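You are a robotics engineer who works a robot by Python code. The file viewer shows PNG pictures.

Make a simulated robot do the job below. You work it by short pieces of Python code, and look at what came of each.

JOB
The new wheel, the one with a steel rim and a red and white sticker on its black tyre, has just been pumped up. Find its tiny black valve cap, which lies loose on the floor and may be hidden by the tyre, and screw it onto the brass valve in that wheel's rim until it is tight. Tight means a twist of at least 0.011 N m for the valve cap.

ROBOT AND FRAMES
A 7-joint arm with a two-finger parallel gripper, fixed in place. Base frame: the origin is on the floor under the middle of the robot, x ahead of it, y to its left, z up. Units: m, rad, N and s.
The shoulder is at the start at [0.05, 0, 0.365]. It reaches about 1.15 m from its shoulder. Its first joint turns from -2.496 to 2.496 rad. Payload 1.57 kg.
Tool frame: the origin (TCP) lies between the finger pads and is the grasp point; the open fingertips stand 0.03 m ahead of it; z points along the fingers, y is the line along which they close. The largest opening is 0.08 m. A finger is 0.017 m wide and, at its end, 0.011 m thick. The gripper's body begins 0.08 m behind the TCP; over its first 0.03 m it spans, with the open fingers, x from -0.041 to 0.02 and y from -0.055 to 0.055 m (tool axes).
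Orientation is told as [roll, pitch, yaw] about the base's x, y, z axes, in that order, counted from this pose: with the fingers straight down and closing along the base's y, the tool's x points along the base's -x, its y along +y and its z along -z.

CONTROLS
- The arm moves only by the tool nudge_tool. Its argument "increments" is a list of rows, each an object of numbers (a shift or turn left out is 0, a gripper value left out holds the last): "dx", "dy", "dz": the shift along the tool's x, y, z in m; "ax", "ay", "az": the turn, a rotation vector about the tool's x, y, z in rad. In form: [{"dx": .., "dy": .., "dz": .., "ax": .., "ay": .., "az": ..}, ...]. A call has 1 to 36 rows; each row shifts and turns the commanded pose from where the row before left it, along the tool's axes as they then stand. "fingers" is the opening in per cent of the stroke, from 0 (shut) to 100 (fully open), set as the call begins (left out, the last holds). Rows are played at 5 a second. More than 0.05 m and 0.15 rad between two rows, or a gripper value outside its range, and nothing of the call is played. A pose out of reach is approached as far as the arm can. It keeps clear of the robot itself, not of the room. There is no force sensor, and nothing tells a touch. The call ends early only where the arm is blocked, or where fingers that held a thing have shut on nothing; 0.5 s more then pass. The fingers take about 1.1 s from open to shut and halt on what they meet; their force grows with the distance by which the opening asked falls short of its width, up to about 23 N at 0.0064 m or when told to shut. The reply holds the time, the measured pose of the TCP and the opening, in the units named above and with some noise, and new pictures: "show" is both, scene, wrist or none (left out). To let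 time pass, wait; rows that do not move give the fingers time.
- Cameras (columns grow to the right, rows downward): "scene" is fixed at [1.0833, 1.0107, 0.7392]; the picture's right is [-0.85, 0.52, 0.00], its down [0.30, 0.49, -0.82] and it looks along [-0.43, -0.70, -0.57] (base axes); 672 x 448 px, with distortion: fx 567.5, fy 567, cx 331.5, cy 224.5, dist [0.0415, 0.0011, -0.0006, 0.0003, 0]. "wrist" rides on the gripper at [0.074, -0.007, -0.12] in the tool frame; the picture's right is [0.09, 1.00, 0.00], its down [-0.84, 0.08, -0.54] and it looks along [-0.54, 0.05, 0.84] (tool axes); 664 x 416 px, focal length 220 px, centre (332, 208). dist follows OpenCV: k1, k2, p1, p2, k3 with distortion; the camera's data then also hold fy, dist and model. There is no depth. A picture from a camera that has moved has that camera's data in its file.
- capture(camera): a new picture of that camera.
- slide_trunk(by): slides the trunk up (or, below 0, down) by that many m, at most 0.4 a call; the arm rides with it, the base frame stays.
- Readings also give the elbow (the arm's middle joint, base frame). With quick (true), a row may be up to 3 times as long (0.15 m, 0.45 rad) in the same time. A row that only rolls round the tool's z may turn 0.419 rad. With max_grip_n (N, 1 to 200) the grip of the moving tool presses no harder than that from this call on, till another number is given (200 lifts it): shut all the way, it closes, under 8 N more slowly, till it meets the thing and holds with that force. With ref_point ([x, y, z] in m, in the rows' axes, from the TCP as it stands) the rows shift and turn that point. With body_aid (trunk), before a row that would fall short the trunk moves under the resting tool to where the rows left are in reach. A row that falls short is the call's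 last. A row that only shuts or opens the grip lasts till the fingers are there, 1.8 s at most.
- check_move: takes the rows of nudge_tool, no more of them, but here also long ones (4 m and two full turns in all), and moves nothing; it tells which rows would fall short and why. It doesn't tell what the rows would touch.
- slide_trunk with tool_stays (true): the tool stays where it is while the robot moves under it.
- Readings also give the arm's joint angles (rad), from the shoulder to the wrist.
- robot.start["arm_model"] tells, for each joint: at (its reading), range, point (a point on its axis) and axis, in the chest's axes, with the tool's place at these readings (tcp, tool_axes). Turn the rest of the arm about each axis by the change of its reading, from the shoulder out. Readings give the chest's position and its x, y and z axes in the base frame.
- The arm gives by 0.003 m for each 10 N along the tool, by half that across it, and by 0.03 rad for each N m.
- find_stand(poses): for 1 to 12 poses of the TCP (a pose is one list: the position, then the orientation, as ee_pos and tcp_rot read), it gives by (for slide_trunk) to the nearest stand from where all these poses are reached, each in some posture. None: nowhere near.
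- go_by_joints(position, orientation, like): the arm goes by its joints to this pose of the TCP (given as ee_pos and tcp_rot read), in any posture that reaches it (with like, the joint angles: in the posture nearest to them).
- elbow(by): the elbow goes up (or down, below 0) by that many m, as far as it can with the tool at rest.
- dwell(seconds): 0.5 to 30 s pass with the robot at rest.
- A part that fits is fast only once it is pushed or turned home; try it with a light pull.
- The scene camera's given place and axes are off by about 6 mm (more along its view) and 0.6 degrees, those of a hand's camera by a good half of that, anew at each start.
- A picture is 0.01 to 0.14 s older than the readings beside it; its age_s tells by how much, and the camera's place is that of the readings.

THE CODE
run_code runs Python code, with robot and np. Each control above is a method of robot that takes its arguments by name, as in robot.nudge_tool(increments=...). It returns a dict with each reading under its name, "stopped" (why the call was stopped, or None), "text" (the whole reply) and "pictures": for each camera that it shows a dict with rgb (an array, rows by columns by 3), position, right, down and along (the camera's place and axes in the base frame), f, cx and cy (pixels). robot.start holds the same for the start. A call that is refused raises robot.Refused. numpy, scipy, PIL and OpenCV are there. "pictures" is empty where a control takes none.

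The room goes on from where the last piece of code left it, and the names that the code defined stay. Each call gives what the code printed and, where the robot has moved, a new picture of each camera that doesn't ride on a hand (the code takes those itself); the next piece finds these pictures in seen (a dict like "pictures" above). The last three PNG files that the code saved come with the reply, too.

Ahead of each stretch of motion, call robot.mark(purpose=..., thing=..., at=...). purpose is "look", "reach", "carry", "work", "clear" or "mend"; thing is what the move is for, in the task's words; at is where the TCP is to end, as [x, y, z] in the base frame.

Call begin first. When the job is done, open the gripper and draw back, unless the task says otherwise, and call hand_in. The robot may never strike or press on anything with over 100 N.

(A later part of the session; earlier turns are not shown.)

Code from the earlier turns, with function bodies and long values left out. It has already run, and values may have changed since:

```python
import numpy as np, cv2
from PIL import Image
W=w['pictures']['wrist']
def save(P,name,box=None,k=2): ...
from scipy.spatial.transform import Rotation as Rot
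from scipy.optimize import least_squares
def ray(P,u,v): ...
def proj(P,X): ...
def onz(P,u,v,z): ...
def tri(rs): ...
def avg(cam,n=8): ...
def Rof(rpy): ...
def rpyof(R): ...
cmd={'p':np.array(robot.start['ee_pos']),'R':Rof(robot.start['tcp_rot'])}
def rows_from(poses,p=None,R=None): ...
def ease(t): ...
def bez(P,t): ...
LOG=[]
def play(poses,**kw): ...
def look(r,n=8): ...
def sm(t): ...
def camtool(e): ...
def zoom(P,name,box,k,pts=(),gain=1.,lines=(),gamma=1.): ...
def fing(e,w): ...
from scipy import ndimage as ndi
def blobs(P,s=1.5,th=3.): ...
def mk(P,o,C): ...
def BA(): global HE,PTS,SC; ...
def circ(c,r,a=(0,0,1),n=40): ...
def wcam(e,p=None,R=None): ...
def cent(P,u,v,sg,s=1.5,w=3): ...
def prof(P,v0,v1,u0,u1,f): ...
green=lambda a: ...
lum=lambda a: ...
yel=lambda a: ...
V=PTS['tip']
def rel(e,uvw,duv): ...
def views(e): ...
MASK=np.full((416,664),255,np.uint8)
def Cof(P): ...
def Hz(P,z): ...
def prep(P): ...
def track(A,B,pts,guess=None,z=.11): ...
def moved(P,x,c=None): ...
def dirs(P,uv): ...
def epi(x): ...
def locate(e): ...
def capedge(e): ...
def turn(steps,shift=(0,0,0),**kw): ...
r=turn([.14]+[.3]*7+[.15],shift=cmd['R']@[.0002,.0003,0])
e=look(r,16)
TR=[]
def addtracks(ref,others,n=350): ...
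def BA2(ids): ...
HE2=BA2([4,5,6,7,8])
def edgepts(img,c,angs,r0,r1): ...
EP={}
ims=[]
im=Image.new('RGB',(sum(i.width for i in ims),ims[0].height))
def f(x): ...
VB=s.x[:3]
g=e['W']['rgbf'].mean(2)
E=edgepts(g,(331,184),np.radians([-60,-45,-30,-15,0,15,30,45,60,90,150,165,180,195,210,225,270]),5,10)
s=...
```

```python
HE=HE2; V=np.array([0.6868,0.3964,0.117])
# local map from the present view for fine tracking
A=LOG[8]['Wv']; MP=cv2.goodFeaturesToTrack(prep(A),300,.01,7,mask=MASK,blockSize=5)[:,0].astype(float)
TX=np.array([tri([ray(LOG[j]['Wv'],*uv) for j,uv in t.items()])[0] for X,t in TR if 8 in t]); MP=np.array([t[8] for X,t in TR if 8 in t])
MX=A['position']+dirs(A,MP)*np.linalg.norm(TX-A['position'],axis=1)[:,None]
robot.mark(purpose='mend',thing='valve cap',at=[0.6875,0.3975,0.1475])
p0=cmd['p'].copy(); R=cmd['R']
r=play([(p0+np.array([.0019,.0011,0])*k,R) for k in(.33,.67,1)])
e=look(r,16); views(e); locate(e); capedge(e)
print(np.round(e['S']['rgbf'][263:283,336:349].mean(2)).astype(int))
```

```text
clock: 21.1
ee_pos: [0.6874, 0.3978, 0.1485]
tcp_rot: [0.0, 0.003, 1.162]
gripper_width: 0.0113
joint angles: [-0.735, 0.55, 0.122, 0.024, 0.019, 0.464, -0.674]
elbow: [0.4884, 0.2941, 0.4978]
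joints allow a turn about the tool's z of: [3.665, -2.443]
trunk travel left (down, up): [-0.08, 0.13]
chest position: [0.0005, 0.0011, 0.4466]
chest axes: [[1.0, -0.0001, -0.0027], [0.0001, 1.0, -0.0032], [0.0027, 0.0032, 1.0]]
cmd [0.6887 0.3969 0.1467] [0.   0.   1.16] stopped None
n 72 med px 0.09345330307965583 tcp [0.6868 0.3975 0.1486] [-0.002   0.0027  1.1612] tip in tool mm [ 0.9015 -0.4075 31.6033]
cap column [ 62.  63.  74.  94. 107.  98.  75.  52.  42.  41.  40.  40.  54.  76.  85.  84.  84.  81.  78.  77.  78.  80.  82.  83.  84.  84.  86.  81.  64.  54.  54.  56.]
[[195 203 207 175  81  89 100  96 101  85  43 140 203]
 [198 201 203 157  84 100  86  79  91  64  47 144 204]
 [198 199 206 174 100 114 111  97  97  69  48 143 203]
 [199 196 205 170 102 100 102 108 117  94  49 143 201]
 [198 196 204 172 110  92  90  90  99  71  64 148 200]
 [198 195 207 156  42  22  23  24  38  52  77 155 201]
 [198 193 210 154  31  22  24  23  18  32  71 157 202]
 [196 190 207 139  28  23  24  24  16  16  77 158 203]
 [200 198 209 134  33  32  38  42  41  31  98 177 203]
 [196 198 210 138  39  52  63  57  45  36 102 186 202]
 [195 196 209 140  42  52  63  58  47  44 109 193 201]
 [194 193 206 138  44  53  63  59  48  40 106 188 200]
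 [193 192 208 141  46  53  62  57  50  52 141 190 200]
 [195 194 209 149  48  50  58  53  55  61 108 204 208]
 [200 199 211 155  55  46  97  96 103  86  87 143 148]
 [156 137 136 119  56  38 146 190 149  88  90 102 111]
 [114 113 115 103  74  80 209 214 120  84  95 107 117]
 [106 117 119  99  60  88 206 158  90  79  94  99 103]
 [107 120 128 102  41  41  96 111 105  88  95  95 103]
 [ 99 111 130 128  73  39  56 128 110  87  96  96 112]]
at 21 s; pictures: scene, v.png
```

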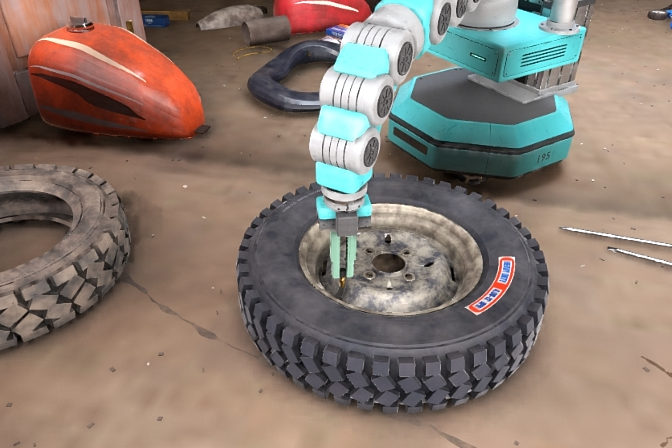

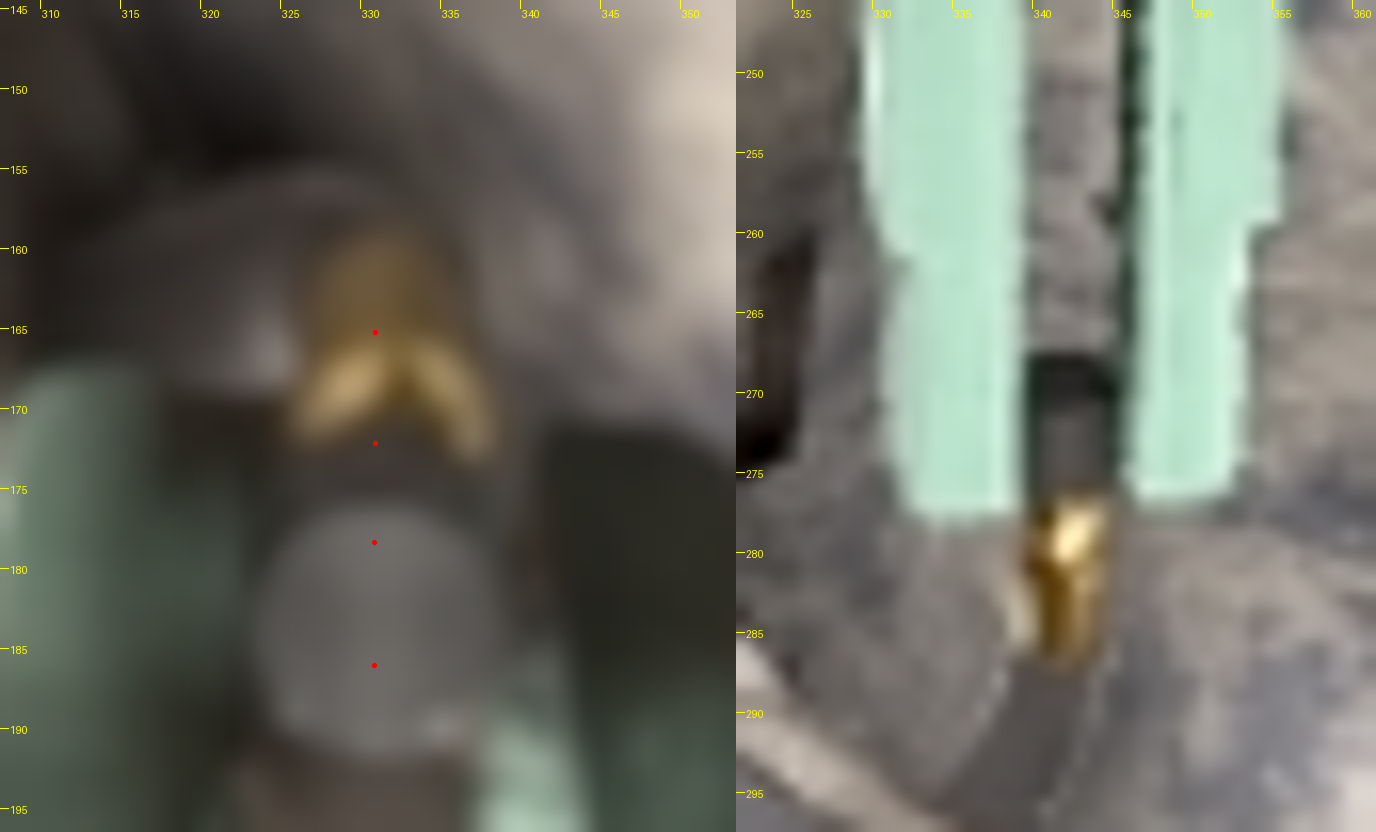

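```python
robot.mark(purpose='work',thing='valve cap',at=[0.687,0.397,0.146])
p0=cmd['p'].copy(); R=cmd['R']
r=play([(p0+R@d,R) for d in([-.0002,-.0003,.0008],[-.0002,-.0003,.002])])
e=look(r,16); views(e); locate(e); capedge(e)
print(np.round(e['S']['rgbf'][263:283,336:349].mean(2)).astype(int))
```

```text
clock: 21.6
ee_pos: [0.6889, 0.3978, 0.1473]
tcp_rot: [0.002, 0.005, 1.162]
gripper_width: 0.0113
joint angles: [-0.731, 0.553, 0.12, 0.019, 0.021, 0.469, -0.674]
elbow: [0.4857, 0.2913, 0.4941]
joints allow a turn about the tool's z of: [3.665, -2.443]
trunk travel left (down, up): [-0.08, 0.13]
chest position: [0.0004, 0.0011, 0.4467]
chest axes: [[1.0, 0.0, -0.0025], [0.0, 1.0, -0.0031], [0.0025, 0.0031, 1.0]]
cmd [0.6891 0.397  0.1447] [0.   0.   1.16] stopped None
n 72 med px 0.09804207197024084 tcp [0.6872 0.3975 0.1473] [0.0009 0.0049 1.1618] tip in tool mm [ 1.0477 -0.0698 30.3474]
cap column [67. 66. 68. 73. 76. 69. 57. 45. 39. 38. 38. 38. 55. 78. 87. 87. 86. 84. 81. 81. 82. 84. 86. 86. 86. 87. 88. 83. 64. 51. 50. 50.]
[[189 190 193 133  84  93 100  95  95 121 125 176 195]
 [189 191 194 126  87  99  85  75  82 116 124 185 194]
 [188 191 194 134 101 111 108  92  88 135 158 189 192]
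 [187 193 195 142 103  98  98 102 104 138 153 193 190]
 [185 192 195 146 116 106 105  96  91 104 125 190 192]
 [188 194 197 134  72  57  54  56  73 106 139 196 194]
 [188 194 199 106  24  21  23  23  29  49 118 196 197]
 [188 193 199 100  22  23  24  24  19  21  58 192 201]
 [190 193 198  92  22  26  28  28  38  22  43 191 201]
 [188 194 198  93  35  54  61  65  62  40  67 190 200]
 [188 195 200 101  40  56  62  65  59  61  89 191 193]
 [188 195 198 102  41  56  60  62  56  42  60 177 168]
 [187 194 199 107  42  56  60  62  54  35  88 167 151]
 [187 195 198 104  40  53  54  55  52  63  86 163 160]
 [191 196 198 116  51  46  50  72  89  91  92 146 149]
 [223 202 183 126  51  35 125 184 147  94  98 116 123]
 [106 109 110  96  57  66 202 206 117  86 102 108 119]
 [ 99 112 118  96  57  81 197 147  86  81  96 100 106]
 [101 114 126 100  41  41  91 103 101  90  96  96 105]
 [ 96 106 128 126  73  40  55 123 106  89  96  97 112]]
at 22 s; pictures: scene, v.png
```

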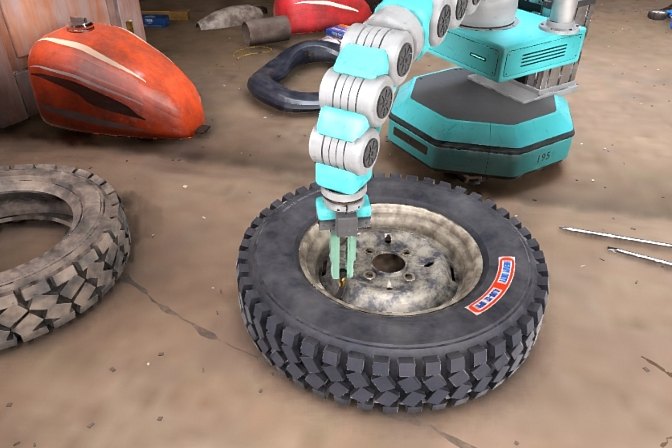

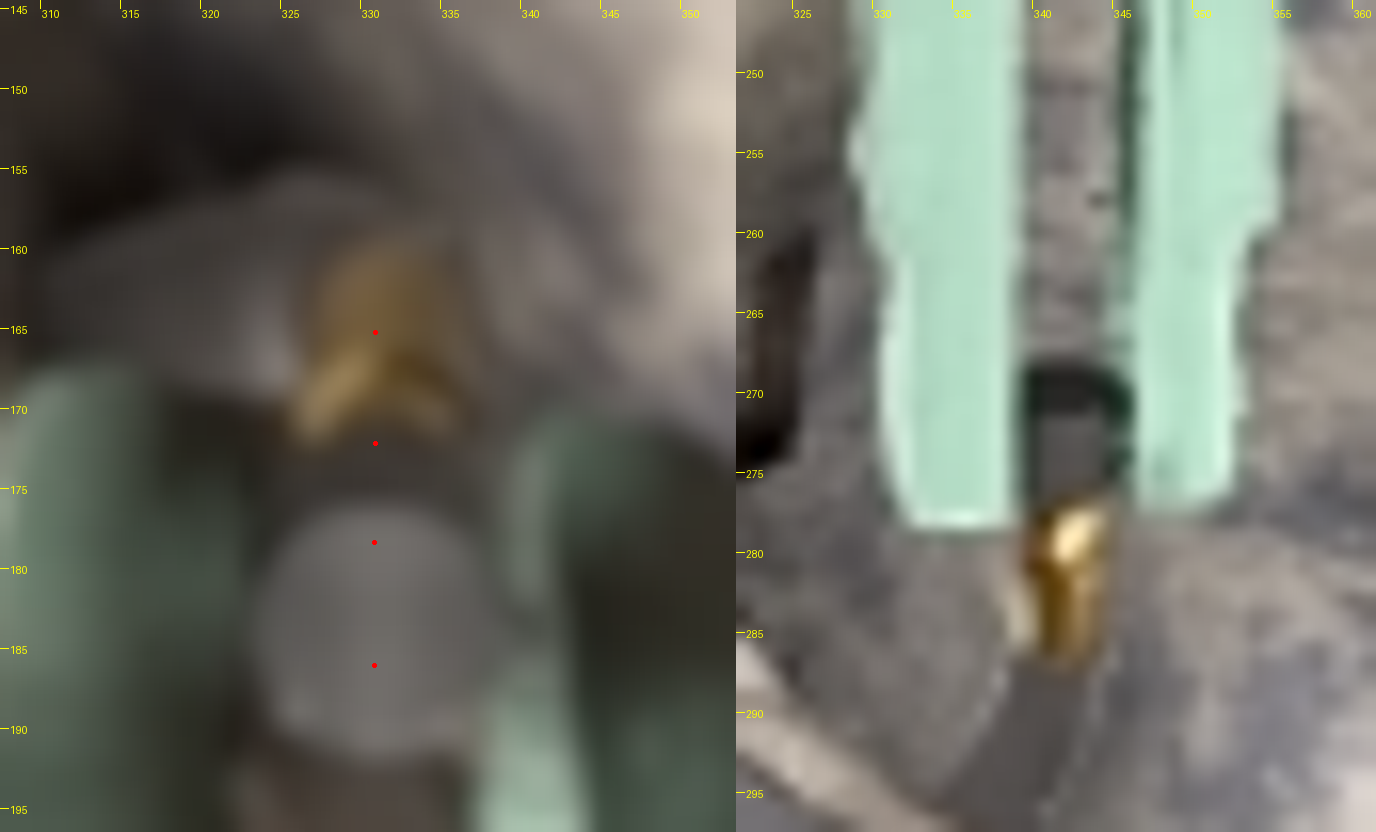

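```python
p0=cmd['p'].copy(); R=cmd['R']
r=play([(p0+np.array(d),R) for d in([-.0006,0,-.001],[-.0008,0,-.0025])])
e=look(r,16); views(e); locate(e); capedge(e)
print(np.round(e['S']['rgbf'][263:283,336:349].mean(2)).astype(int))
```

```text
clock: 22.4
ee_pos: [0.687, 0.3976, 0.1433]
tcp_rot: [0.0, 0.003, 1.162]
gripper_width: 0.0113
joint angles: [-0.733, 0.552, 0.12, 0.024, 0.021, 0.461, -0.675]
elbow: [0.4902, 0.2905, 0.4904]
joints allow a turn about the tool's z of: [3.665, -2.443]
trunk travel left (down, up): [-0.08, 0.13]
chest position: [0.0006, 0.0012, 0.4466]
chest axes: [[1.0, 0.0, -0.0029], [0.0, 1.0, -0.0033], [0.0029, 0.0033, 1.0]]
cmd [0.6883 0.397  0.1422] [0.   0.   1.16] stopped None
n 72 med px 0.11225874082879272 tcp [0.6867 0.3973 0.1428] [-0.0005  0.0015  1.162 ] tip in tool mm [ 0.715  -0.4339 25.7562]
cap column [64. 64. 63. 63. 63. 57. 43. 32. 32. 33. 33. 35. 54. 79. 87. 87. 85. 84. 82. 82. 84. 85. 86. 86. 85. 86. 87. 79. 57. 40. 37. 37.]
[[198 202 208 168  81  88  98  92  93  71  75 146 197]
 [199 203 207 165  85  98  85  76  86  73  75 147 198]
 [199 202 204 161  98 112 109  96  95  75  65 145 200]
 [200 205 205 165  98  96  96 104 112  77  73 150 200]
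 [201 204 207 178 107 101 102  97  95  68  78 153 198]
 [201 204 207 178 120 126 117 107  92  77  78 153 196]
 [199 202 205 166 104 106 105  98  86  83  99 162 196]
 [198 202 206 151  51  41  49  48  59  66  86 168 194]
 [199 203 211 153  33  36  43  41  40  69  84 180 194]
 [200 202 209 146  32  38  44  43  42  72 101 184 195]
 [200 202 212 156  43  41  48  50  50  58 116 191 196]
 [200 204 206 133  39  45  51  55  52  35  72 194 196]
 [200 204 210 143  39  45  49  52  51  46  62 182 193]
 [199 202 210 139  40  46  50  53  52  46  65 172 185]
 [198 203 208 124  38  46  52  52  51  53  52 164 175]
 [199 205 209 129  40  44  51  52  53  72  75 163 172]
 [205 210 214 175  84  42  47  50  53  79  96 172 163]
 [176 179 178 140 100  43  40  33  46  74  76  88  90]
 [ 88  92 105 123  85  47  58  77  74  83  82  85  93]
 [ 83  94 113 150 113  47  60  91  72  84  87  88 103]]
at 22 s; pictures: scene, v.png
```

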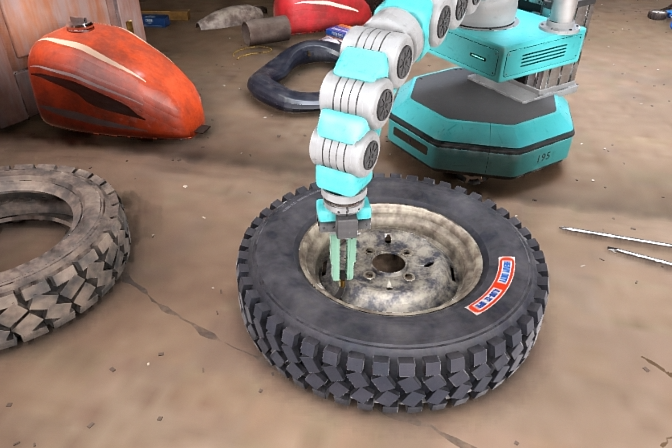

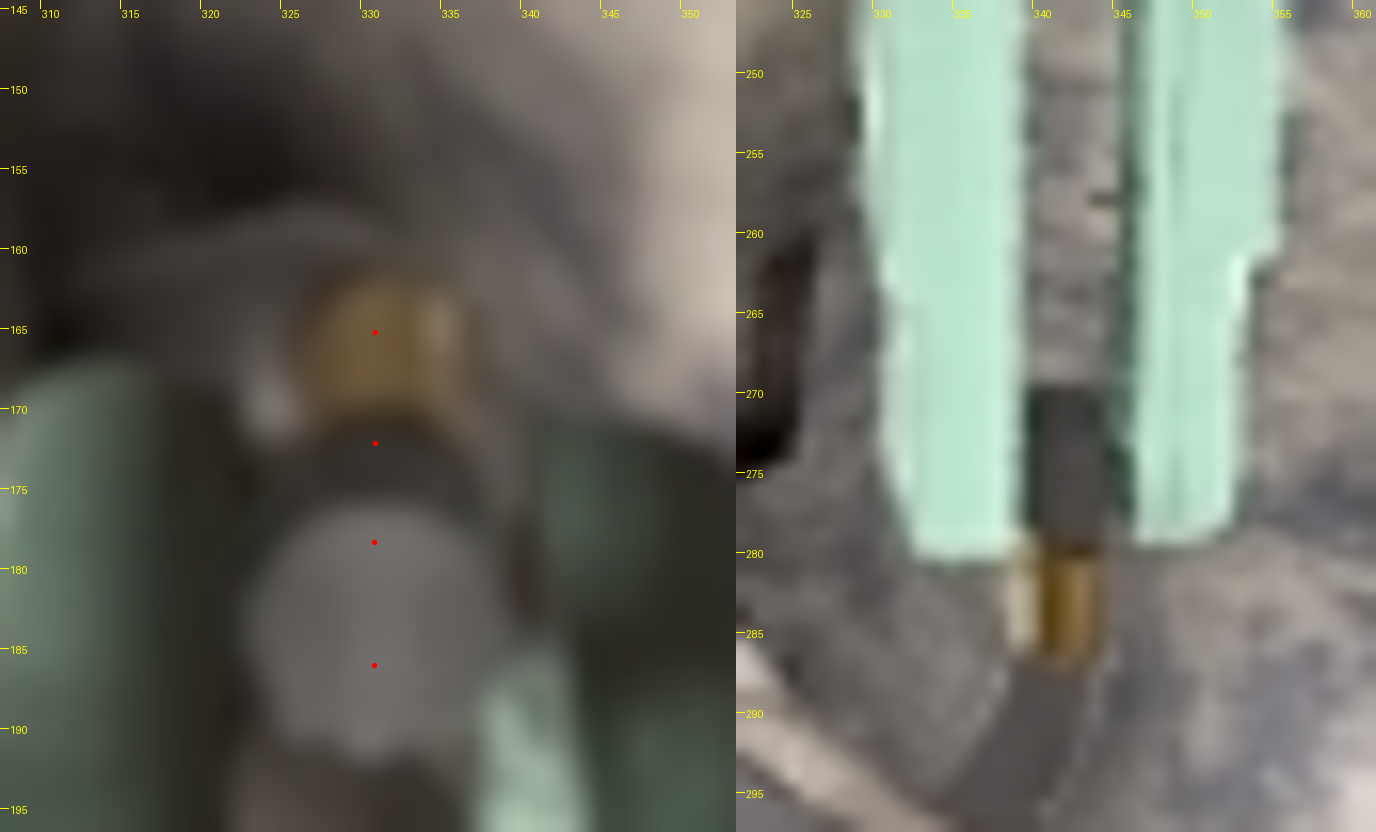

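```python
p0=cmd['p'].copy(); R=cmd['R']
robot.mark(purpose='work',thing='valve cap',at=[0.687,0.397,0.141])
r=play([(p0+np.array(d),R) for d in([-.0003,-.0001,-.0013],[-.0004,-.0001,-.0025])])
e=look(r,16); views(e); locate(e); capedge(e)
print(np.round(e['S']['rgbf'][266:284,336:349].mean(2)).astype(int))
```

```text
clock: 23.0
ee_pos: [0.6872, 0.3988, 0.1424]
tcp_rot: [-0.002, 0.001, 1.162]
gripper_width: 0.0114
joint angles: [-0.733, 0.553, 0.12, 0.024, 0.021, 0.461, -0.674]
elbow: [0.4902, 0.2905, 0.4904]
joints allow a turn about the tool's z of: [3.665, -2.443]
trunk travel left (down, up): [-0.08, 0.13]
chest position: [0.0005, 0.0011, 0.4467]
chest axes: [[1.0, 0.0, -0.0025], [0.0, 1.0, -0.0031], [0.0025, 0.0031, 1.0]]
cmd [0.6879 0.3969 0.1397] [0.   0.   1.16] stopped None
n 72 med px 0.1096441639701311 tcp [0.6865 0.3976 0.1421] [-0.0004  0.0023  1.1624] tip in tool mm [ 0.8998 -0.7717 25.1086]
cap column [64. 64. 64. 65. 66. 62. 46. 31. 27. 28. 28. 31. 50. 76. 89. 90. 88. 87. 86. 87. 89. 90. 92. 92. 91. 91. 90. 79. 58. 44. 41. 40.]
[[198 210 208 175  98  97  99 106 122 122  55 127 204]
 [199 210 207 180 109 101 105  99 101  95  77 130 203]
 [199 208 206 187 129 129 123 111  94  85  81 159 202]
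 [200 208 206 178 112 125 127 111  91  92  65 163 201]
 [198 206 207 174  83  55  51  67  82  86  64 158 201]
 [200 209 211 156  37  25  30  31  33  38  85 152 201]
 [199 208 213 177  50  30  40  34  34  32  77 152 203]
 [201 209 215 164  37  30  38  35  35  33  71 150 204]
 [200 208 211 144  42  52  56  56  45  40  81 152 205]
 [201 205 216 170  58  54  61  57  47  41  77 156 204]
 [201 199 214 157  47  54  63  57  49  46  91 163 204]
 [201 198 212 145  45  55  63  59  51  56 106 165 203]
 [199 198 214 150  49  53  63  59  54  67 110 172 205]
 [201 201 217 153  50  50  60  60  60  77  95 180 203]
 [197 197 205 148  53  48  66  85  80  81  79 113 114]
 [121 123 129 131  80  55  69  93  74  83  82  85  90]
 [ 85  90 101 142 111  53  64  85  67  82  87  88 102]
 [ 88  83 110 152 116  48  62  85  66  80  82  89 102]]
at 23 s; pictures: scene, v.png
```

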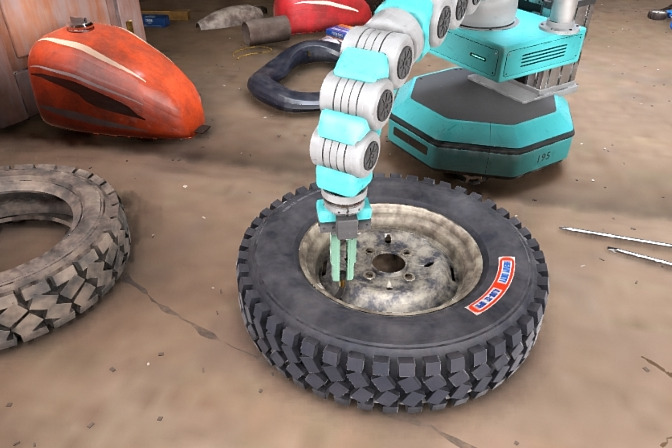

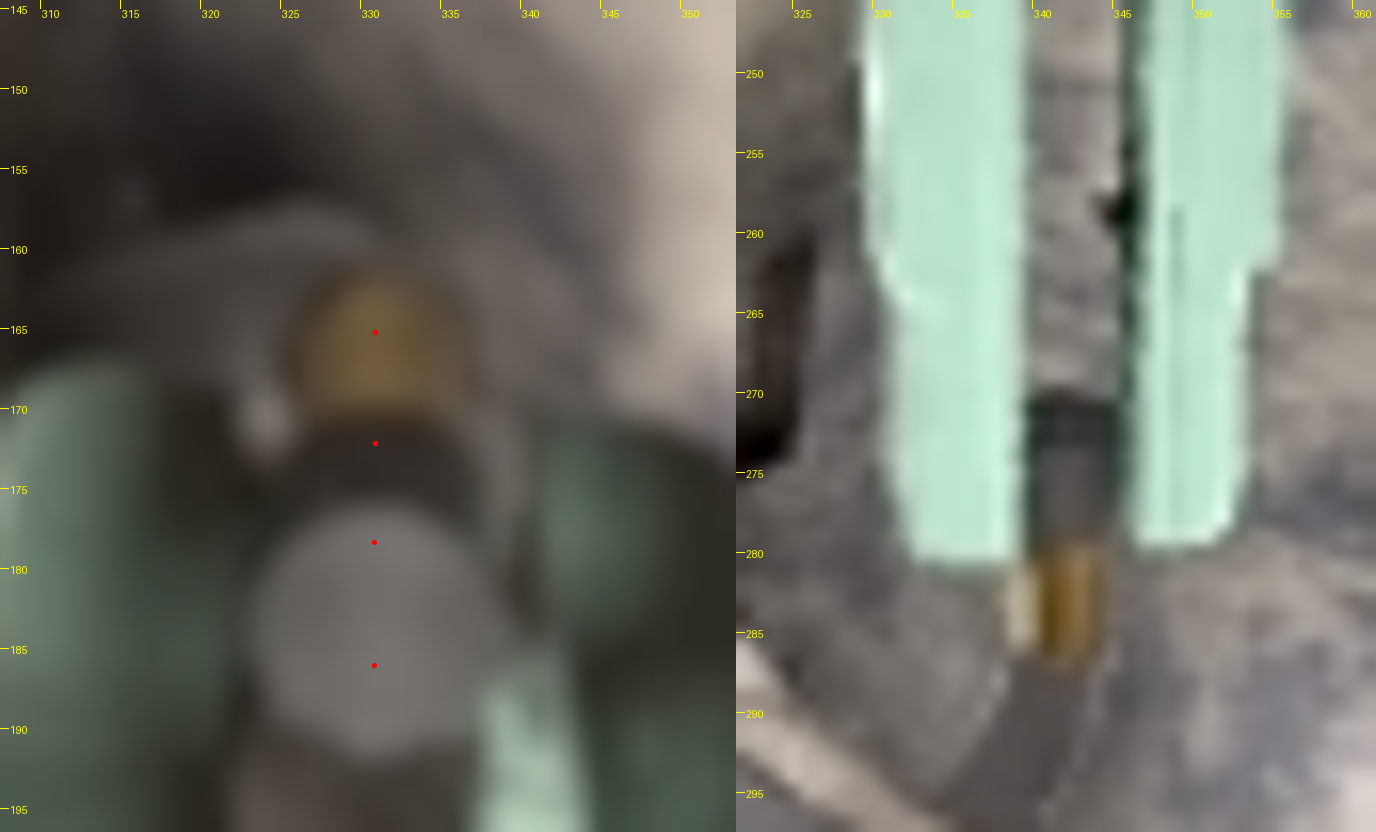

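```python
def turn2(steps,ref=(0.0006,0,0),**kw):
    ref=np.array(ref,float)
    r=robot.nudge_tool(increments=[{'az':float(a)} for a in steps],ref_point=list(map(float,ref)),**kw)
    c=cmd['p']+cmd['R']@ref; cmd['R']=cmd['R']@Rot.from_rotvec([0,0,sum(steps)]).as_matrix(); cmd['p']=c-cmd['R']@ref
    print(r['text']); print('cmd',cmd['p'],rpyof(cmd['R']),'stopped',r['stopped']); return r
robot.mark(purpose='work',thing='valve cap',at=[0.687,0.397,0.141])
r=turn2([.15]+[.3]*11+[.1])
e=look(r,16); views(e); capedge(e)
print(np.round(e['S']['rgbf'][266:284,336:349].mean(2)).astype(int))
locate(e)
```

```text
clock: 26.0
ee_pos: [0.6852, 0.3963, 0.1407]
tcp_rot: [0.006, -0.005, -2.392]
gripper_width: 0.0113
joint angles: [-0.838, 0.565, 0.192, 0.003, 0.044, 0.48, 2.845]
elbow: [0.4825, 0.2975, 0.4845]
joints allow a turn about the tool's z of: [0.175, -5.934]
trunk travel left (down, up): [-0.08, 0.13]
chest position: [0.0022, 0.0014, 0.443]
chest axes: [[1.0, 0.0001, -0.0026], [-0.0001, 1.0, -0.0032], [0.0026, 0.0032, 1.0]]
cmd [0.6872 0.3959 0.1397] [ 0.    0.   -2.39] stopped None
cap column [ 54.  55.  56.  55.  55.  56.  62.  70.  73.  73.  73.  73.  71.  68.  65.  58.  52.  51.  51.  51.  48.  44.  41.  39.  40.  40.  41.  58.  89. 112. 120. 122.]
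[[183 174  99  54  86  92  92 100 103 164 169 167 173]
 [183 193 123  82  96  97  97  90  88 165 169 164 175]
 [181 188  78  55  95 120 113 100  82 153 173 170 177]
 [183 188  66  57  93 114 113  93  76 152 175 174 179]
 [181 173  40  31  81  81  80  77 101 175 176 177 179]
 [183 189 120  39  34  35  35  32  51 180 178 179 180]
 [184 176 142  51  34  39  40  36  40 168 178 181 182]
 [185 175 172  58  34  40  40  36  41 162 177 182 181]
 [184 186 184  69  43  43  40  35  71 173 175 185 181]
 [183 195 183  68  51  54  52  41  63 169 174 178 179]
 [182 194 185  58  50  54  52  40  44 162 174 180 179]
 [181 197 190  60  50  54  52  42  53 165 174 181 182]
 [181 197 140  62  53  54  52  43  67 169 174 181 181]
 [153 167 106  80  59  53  52  41  43 159 176 183 181]
 [ 90 104 100 122  84  52  52  45  78 166 181 189 185]
 [ 91 104 110 131  88  53  58  48  64 105 129 155 162]
 [ 91  98 119 157 118  51  56  56  66  65  69  84  96]
 [ 88  89 119 164 120  47  56  56  67  69  68  74  89]]
n 13 med px 1.5358092709720523 tcp [0.6868 0.3979 0.141 ] [ 0.0045 -0.0048 -2.3998] tip in tool mm [-0.9122  0.9981 23.9813]
at 26 s; pictures: scene, v.png
```

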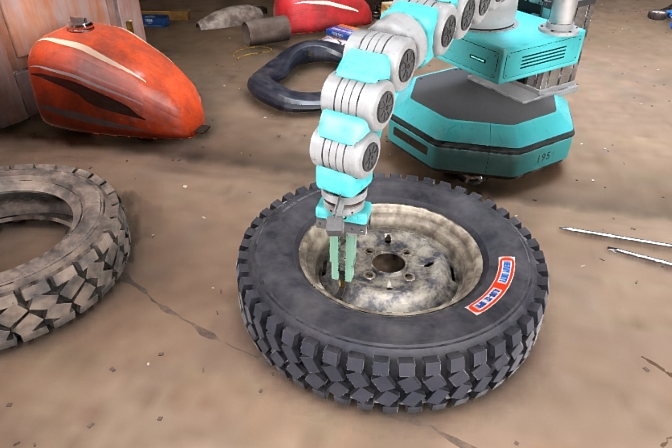

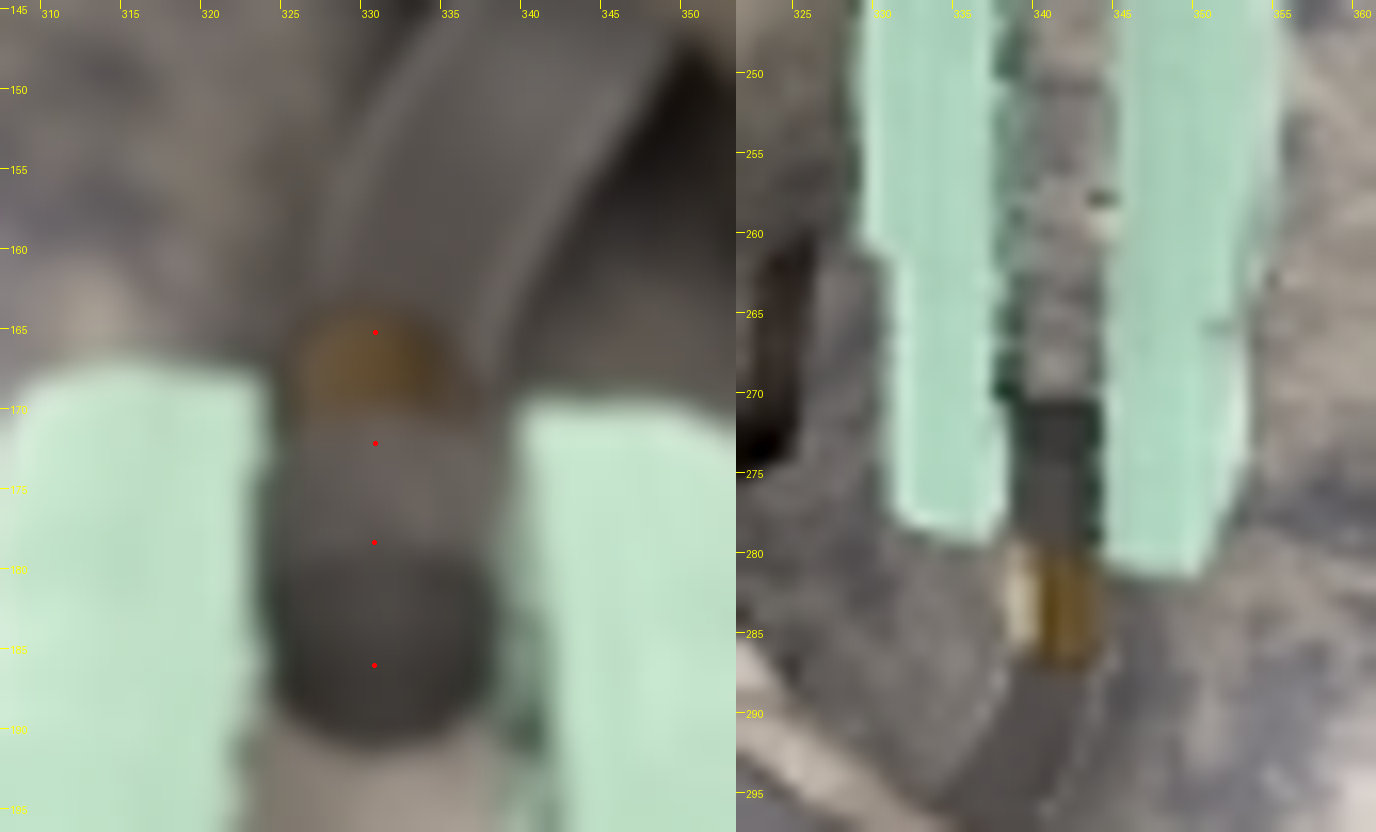

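```python
robot.mark(purpose='work',thing='valve cap',at=[0.687,0.396,0.141])
r=turn([0,-.2]+[-.4]*13+[-.3,-.15],fingers=27)
e=look(r,16); views(e); capedge(e)
print(np.round(e['S']['rgbf'][266:284,336:349].mean(2)).astype(int))
def usemap(j):
    global A,MP,MX
    A=LOG[j]['Wv']; TX=np.array([tri([ray(LOG[k]['Wv'],*uv) for k,uv in t.items()])[0] for X,t in TR if j in t]); MP=np.array([t[j] for X,t in TR if j in t])
    MX=A['position']+dirs(A,MP)*np.linalg.norm(TX-A['position'],axis=1)[:,None]
usemap(7); locate(LOG[-2]); locate(e)
```

```text
clock: 30.3
ee_pos: [0.6879, 0.3965, 0.1397]
tcp_rot: [0.0, 0.003, -2.823]
gripper_width: 0.0214
joint angles: [-0.237, 0.579, -0.22, -0.016, -0.072, 0.49, -2.786]
elbow: [0.5065, 0.2543, 0.4711]
joints allow a turn about the tool's z of: [5.934, -0.175]
trunk travel left (down, up): [-0.08, 0.13]
chest position: [0.001, 0.0017, 0.447]
chest axes: [[1.0, 0.0002, -0.0031], [-0.0003, 1.0, -0.0029], [0.0031, 0.0029, 1.0]]
cmd [0.6872 0.3959 0.1397] [ 0.      0.     -2.8232] stopped None
cap column [ 53.  49.  49.  53.  55.  56.  58.  62.  67.  70.  73.  76.  78.  78.  77.  74.  71.  68.  67.  67.  67.  67.  66.  64.  62.  60.  59.  59.  72. 113. 149. 151.]
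[[135 120  98 117 108  95  96 104 107 176 218 173 164]
 [116 121 107 113 114 100 100  93  90 173 243 176 168]
 [117 115 108  92 121 123 117 103  84 168 209 174 168]
 [102 108 102 106 119 121 119 101  81 164 168 175 172]
 [104 103  77 102 101  89  81  81 101 174 173 178 173]
 [ 82  93  77  76  50  39  38  34  56 169 175 179 174]
 [ 75  84  73  53  39  44  43  40  80 182 181 181 179]
 [ 69  84  77  57  41  45  45  40  78 183 194 182 182]
 [ 65  72 116  77  51  51  46  40  76 185 209 182 180]
 [ 71 106 136  74  49  44  39  30  70 183 210 184 183]
 [ 93 111 128  65  47  44  40  31  76 186 219 183 183]
 [104 117 136  67  47  45  40  30  64 182 226 182 182]
 [112 126 131  77  49  44  40  30  64 182 225 183 180]
 [115 118 119  91  54  41  38  28  65 181 222 182 180]
 [108 120 123 148 100  45  41  30  84 185 217 183 180]
 [106 121 129 144  94  51  54  42 100 188 212 182 181]
 [ 99 111 132 166 118  49  53  48 103 189 214 183 179]
 [ 93  96 127 167 121  46  54  47  86 168 220 190 183]]
n 49 med px 0.2992173430267471 tcp [0.6862 0.3966 0.1405] [ 0.0033 -0.0011 -2.3901] tip in tool mm [ 0.3294  0.4647 23.4558]
n 95 med px 0.15082395819354133 tcp [0.6868 0.3976 0.1405] [-0.      0.0039 -2.8191] tip in tool mm [-0.472   1.1292 23.4819]
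at 30 s; pictures: scene, v.png
```

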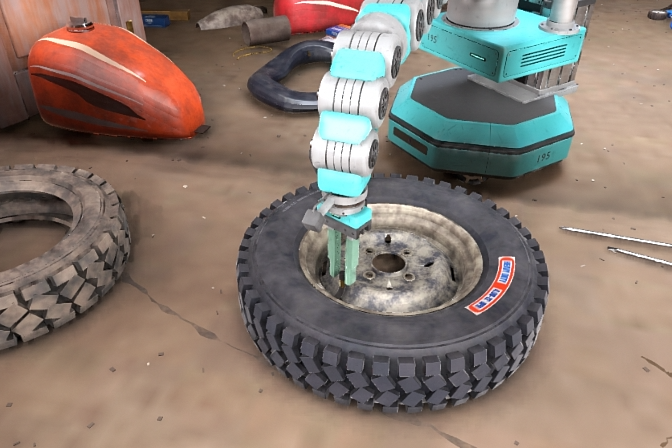

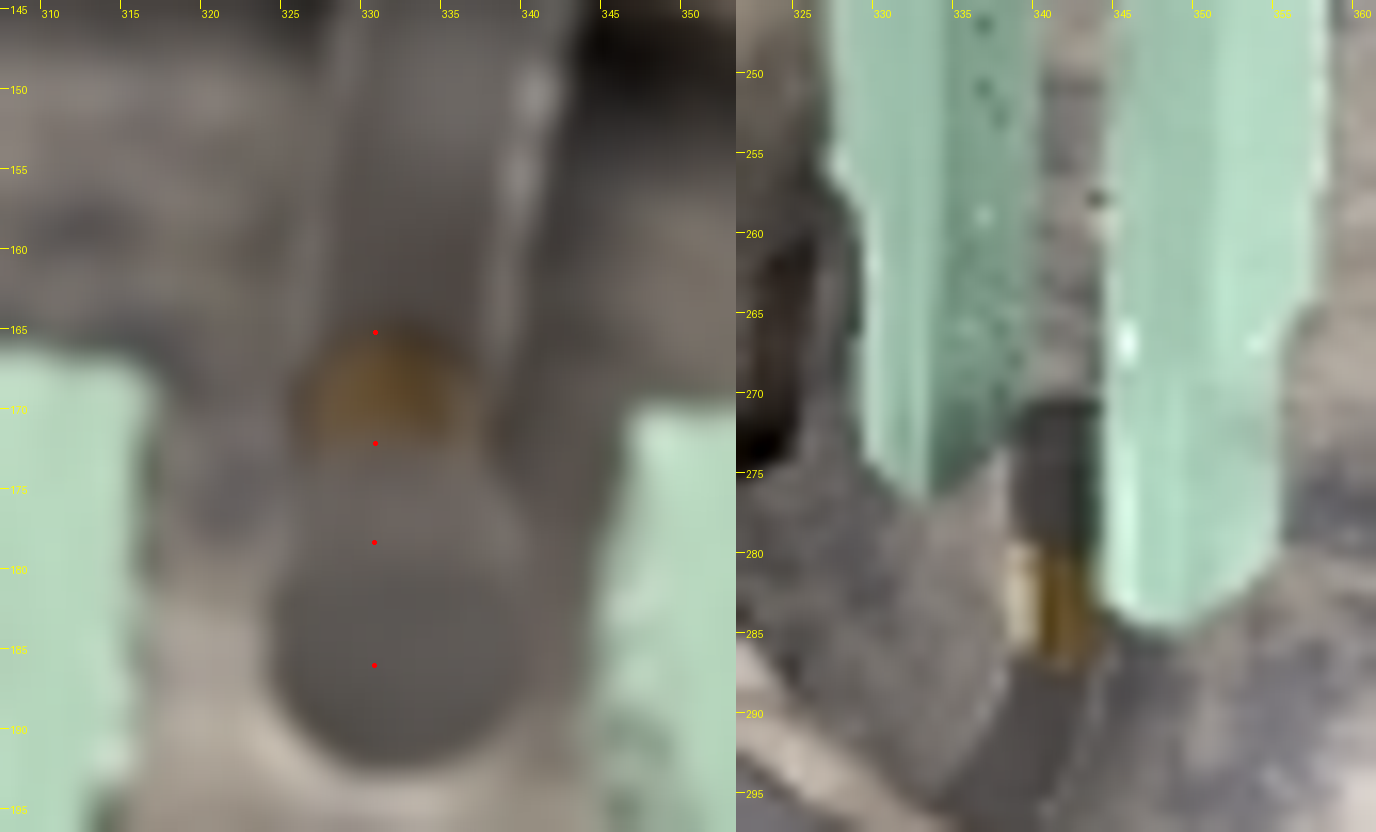

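```python
robot.mark(purpose='work',thing='valve cap',at=[0.687,0.396,0.140])
r=play([(cmd['p']+cmd['R']@[-.0003,.0007,0],cmd['R'])]*6,fingers=0,max_grip_n=7)
e=look(r,16); locate(e); capedge(e)
if r['gripper_width']<.0125:
    r=turn([.14]+[.335]*6+[.15],shift=(0,0,-.001))
    e=look(r,16); views(e); capedge(e); usemap(8); locate(e)
    print(np.round(e['S']['rgbf'][266:284,336:349].mean(2)).astype(int))
```

```text
clock: 32.4
ee_pos: [0.6888, 0.3961, 0.1415]
tcp_rot: [0.0, 0.001, -2.822]
gripper_width: 0.0114
joint angles: [-0.237, 0.581, -0.218, -0.016, -0.073, 0.492, -2.787]
elbow: [0.5065, 0.2543, 0.4711]
joints allow a turn about the tool's z of: [5.934, -0.175]
trunk travel left (down, up): [-0.08, 0.13]
chest position: [0.001, 0.0018, 0.447]
chest axes: [[1.0, 0.0, -0.0032], [0.0, 1.0, -0.003], [0.0032, 0.003, 1.0]]
cmd [0.6871 0.3951 0.1397] [ 0.      0.     -2.8232] stopped None
n 94 med px 0.1607063189117781 tcp [0.6871 0.3969 0.1402] [ 0.0016  0.0013 -2.8188] tip in tool mm [-0.4426  0.3722 23.2424]
cap column [ 54.  49.  45.  45.  45.  46.  48.  53.  57.  57.  57.  59.  61.  61.  60.  56.  51.  45.  42.  42.  43.  43.  43.  42.  41.  39.  38.  37.  47.  91. 132. 139.]
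clock: 34.4
ee_pos: [0.6865, 0.3962, 0.1396]
tcp_rot: [0.001, -0.002, 1.16]
gripper_width: 0.0114
joint angles: [-0.744, 0.552, 0.129, 0.03, 0.024, 0.456, -0.677]
elbow: [0.4898, 0.2904, 0.4943]
joints allow a turn about the tool's z of: [3.665, -2.443]
trunk travel left (down, up): [-0.08, 0.13]
chest position: [0.0019, 0.0011, 0.4476]
chest axes: [[1.0, -0.0002, -0.0032], [0.0002, 1.0, -0.0035], [0.0032, 0.0035, 1.0]]
cmd [0.6871 0.3951 0.1387] [0.   0.   1.16] stopped None
cap column [43. 45. 57. 62. 62. 61. 62. 64. 59. 42. 27. 24. 26. 26. 29. 46. 72. 87. 90. 90. 89. 89. 90. 91. 92. 94. 96. 97. 98. 99. 90. 65.]
n 73 med px 0.15629252020077367 tcp [0.6858 0.396  0.1394] [0.0008 0.0001 1.1585] tip in tool mm [-0.7275 -0.7801 22.4119]
[[196 203 203 174  97  95  97 103 112 101  69 165 202]
 [197 203 204 176 105 100 100  95  94  76  74 155 203]
 [198 204 204 182 118 119 113 101  88  66  64 147 202]
 [199 205 206 184 102 107 107  93  82  78  64 148 200]
 [198 204 209 180  86  86  88  92  92  82  84 150 201]
 [198 201 206 148  43  40  42  42  52  53  93 157 199]
 [199 201 211 165  50  44  46  44  44  38  50 160 200]
 [200 200 210 148  39  44  47  46  45  45  69 162 202]
 [201 207 211 142  45  48  46  44  44  45 100 175 203]
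 [199 207 212 145  45  54  61  61  53  40  75 178 202]
 [198 204 214 153  45  52  60  61  53  45 102 190 201]
 [197 202 210 143  44  53  60  62  53  56 115 188 200]
 [197 201 212 143  46  52  60  62  56  68 117 185 199]
 [196 201 211 143  48  50  57  61  61  77 114 197 202]
 [202 204 212 152  53  49  58  73  80  81 115 170 169]
 [191 170 148 141  80  49  63  91  74  76  78  81  86]
 [101 100 102 142 113  49  61  86  67  76  81  82  95]
 [ 82  82 108 153 118  45  59  84  66  76  77  83  97]]
at 34 s; pictures: scene, v.png
```

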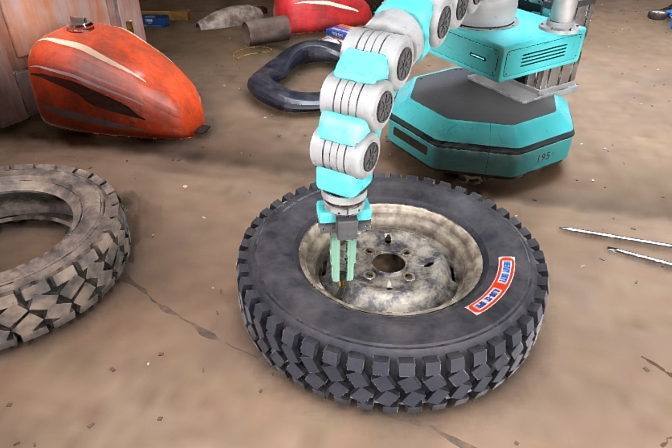

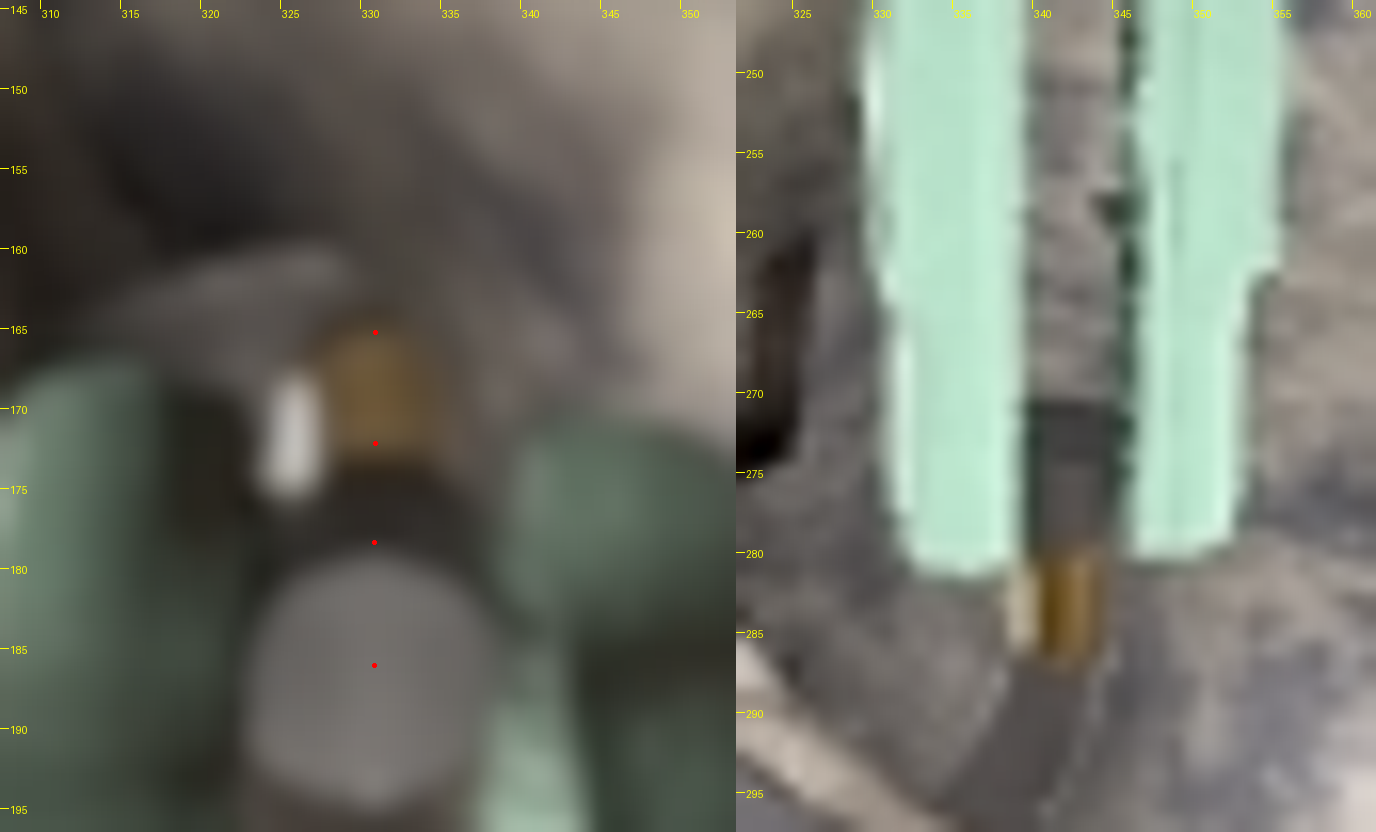

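```python
def capheight(e,c0,sg=1,angs=(-60,-45,-30,-15,0,15,30,45,60,160,170,180,190,200)):
    P=wcam(e,e['vp'],e['vR']); g=sg*e['W']['rgbf'].mean(2)
    E=edgepts(g,c0,np.radians(angs),5.5,10)
    X=np.array([onz(P,*p,.12) for p in E]); s=least_squares(lambda p:(np.hypot(X[:,0]-p[0],X[:,1]-p[1])-p[2])/.0002,[.687,.396,.006],loss='soft_l1',x_scale=.001)
    uv=proj(P,np.r_[s.x[:2],.12])[0]; X,er=tri([ray(P,*uv),(V,np.array([0,0,1.]))]); return uv,s.x[2],X[2],er[0]*2
print(len(LOG))
for j,c0 in((11,(331,184)),(12,(331,184)),(16,(331,187))): print(j,capheight(LOG[j],c0))
for j in range(11,17):
    a=LOG[j]['S']['rgbf']; print(j,np.round(a[268:273,341:344].mean((1,2))),np.round((a[277:289,341:344,0]-a[277:289,341:344,2]).mean(1)))
for j in range(11,17):
    a=LOG[j]['W']['rgbf']; y=(a[158:180,329:334,0]-a[158:180,329:334,2]).mean(1); yy=np.interp(np.arange(0,21,.02),np.arange(22),y); th=(yy.max()+np.percentile(yy,15))/2; k=np.nonzero(yy>th)[0]; print(j,'brass',158+k[0]*.02,158+k[-1]*.02,(k[-1]-k[0])*.02)
ims=[zoom(LOG[j]['W'],None,(319,158,343,200),10,gain=2.2) for j in range(11,17)]
im=Image.new('RGB',(sum(i.width for i in ims),ims[0].height))
for k,i in enumerate(ims): im.paste(i,(k*i.width,0))
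im.save('m.png')
```

```text
17
11 (array([331.3057, 184.1458]), np.float64(0.006332236625853984), np.float64(0.12083434021210814), np.float64(0.0006794619384168271))
12 (array([330.9139, 184.2156]), np.float64(0.00612405101072838), np.float64(0.12072556833020627), np.float64(0.0007128149396637773))
16 (array([330.7755, 187.2818]), np.float64(0.006159044124687963), np.float64(0.11972752040127181), np.float64(0.0007694145284865401))
11 [117. 103.  46.  40.  42.] [ 5.  8. 17. 34. 50. 59. 61. 60. 56. 46. 30. 15.]
12 [121. 121.  58.  29.  35.] [ 5.  8. 18. 37. 54. 62. 62. 60. 56. 46. 29. 15.]
13 [111. 107.  79.  34.  38.] [ 3.  5. 11. 24. 39. 48. 51. 51. 50. 43. 29. 15.]
14 [114. 114.  84.  37.  42.] [ 3.  4. 10. 23. 36. 44. 47. 48. 47. 40. 26. 14.]
15 [127. 129. 127. 115. 114.] [-10.  -9.  -7.  -2.   7.  20.  34.  43.  45.  39.  26.  13.]
16 [111. 103.  89.  41.  45.] [ 6.  7. 15. 30. 48. 59. 61. 59. 56. 46. 29. 15.]
11 brass 162.22 170.2 7.98
12 brass 162.34 170.24 7.9
13 brass 164.34 170.44 6.1000000000000005
14 brass 166.04 172.24 6.2
15 brass 165.96 172.12 6.16
16 brass 165.3 173.04 7.74
at 34 s; pictures: m.png
```

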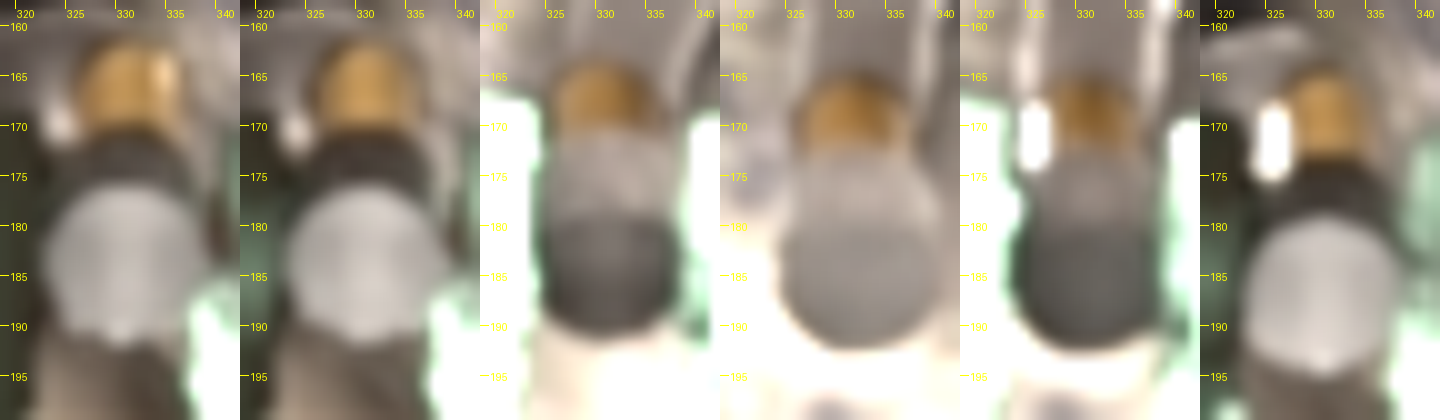

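```python
robot.mark(purpose='work',thing='valve cap',at=[0.687,0.396,0.139])
r=turn2([.15]+[.3]*11+[.1],ref=(-.0005,-.0002,0))
e=look(r,16); views(e); capedge(e); usemap(7); locate(e)
def report(js):
    for j in js:
        a=LOG[j]['S']['rgbf']; print(j,np.round(a[268:274,341:344].mean((1,2))),np.round((a[277:289,341:344,0]-a[277:289,341:344,2]).mean(1)))
    for j in js:
        a=LOG[j]['W']['rgbf']; y=(a[158:180,329:334,0]-a[158:180,329:334,2]).mean(1); yy=np.interp(np.arange(0,21,.02),np.arange(22),y); th=(yy.max()+np.percentile(yy,15))/2; k=np.nonzero(yy>th)[0]
        g=ndi.map_coordinates(a[:,329:334].mean((1,2)),[np.arange(187,199,.02)],order=3); fe=187+.02*abs(np.gradient(ndi.gaussian_filter1d(g,20))).argmax()
        P=wcam(LOG[j],LOG[j]['vp'],LOG[j]['vR']); X,_=tri([ray(P,331,fe),(V-.006*LOG[j]['vR'][:,0],np.array([0,0,1.]))])
        print(j,'brass %.2f %.2f len %.2f far %.2f total %.2f top z %.4f'%(158+k[0]*.02,158+k[-1]*.02,(k[-1]-k[0])*.02,fe,fe-158-k[0]*.02,X[2]))
    ims=[zoom(LOG[j]['W'],None,(319,158,343,200),10,gain=2.2) for j in js]
    im=Image.new('RGB',(sum(i.width for i in ims),ims[0].height))
    for k,i in enumerate(ims): im.paste(i,(k*i.width,0))
    im.save('m.png')
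report(range(12,18))
```

```text
clock: 37.3
ee_pos: [0.6877, 0.3965, 0.1404]
tcp_rot: [-0.002, -0.004, -2.39]
gripper_width: 0.0114
joint angles: [-0.84, 0.574, 0.195, -0.009, 0.061, 0.487, 2.84]
elbow: [0.4845, 0.2957, 0.4762]
joints allow a turn about the tool's z of: [0.175, -5.934]
trunk travel left (down, up): [-0.08, 0.13]
chest position: [0.0018, 0.0014, 0.4459]
chest axes: [[1.0, 0.0001, -0.0028], [-0.0001, 1.0, -0.0034], [0.0028, 0.0034, 1.0]]
cmd [0.688  0.3957 0.1387] [ 0.    0.   -2.39] stopped None
cap column [ 55.  51.  49.  49.  50.  51.  53.  58.  63.  64.  66.  68.  71.  73.  78.  80.  65.  49.  46.  46.  46.  43.  40.  39.  38.  39.  40.  41.  57.  92. 119. 126.]
n 51 med px 0.36858853676555725 tcp [0.687  0.3969 0.1402] [-0.0018  0.0007 -2.3911] tip in tool mm [-0.4933  0.3186 23.163 ]
12 [121. 121.  58.  29.  35.  34.] [ 5.  8. 18. 37. 54. 62. 62. 60. 56. 46. 29. 15.]
13 [111. 107.  79.  34.  38.  39.] [ 3.  5. 11. 24. 39. 48. 51. 51. 50. 43. 29. 15.]
14 [114. 114.  84.  37.  42.  43.] [ 3.  4. 10. 23. 36. 44. 47. 48. 47. 40. 26. 14.]
15 [127. 129. 127. 115. 114. 111.] [-10.  -9.  -7.  -2.   7.  20.  34.  43.  45.  39.  26.  13.]
16 [111. 103.  89.  41.  45.  46.] [ 6.  7. 15. 30. 48. 59. 61. 59. 56. 46. 29. 15.]
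17 [115. 106. 102.  39.  37.  38.] [ 2.  3.  7. 17. 31. 43. 49. 50. 49. 43. 29. 15.]
12 brass 162.34 170.24 len 7.90 far 191.60 total 29.26 top z 0.1210
13 brass 164.34 170.44 len 6.10 far 191.60 total 27.26 top z 0.1181
14 brass 166.04 172.24 len 6.20 far 192.92 total 26.88 top z 0.1186
15 brass 165.96 172.12 len 6.16 far 192.92 total 26.96 top z 0.1186
16 brass 165.30 173.04 len 7.74 far 194.72 total 29.42 top z 0.1201
17 brass 165.78 171.60 len 5.82 far 192.68 total 26.90 top z 0.1180
at 37 s; pictures: scene, v.png, m.png
```

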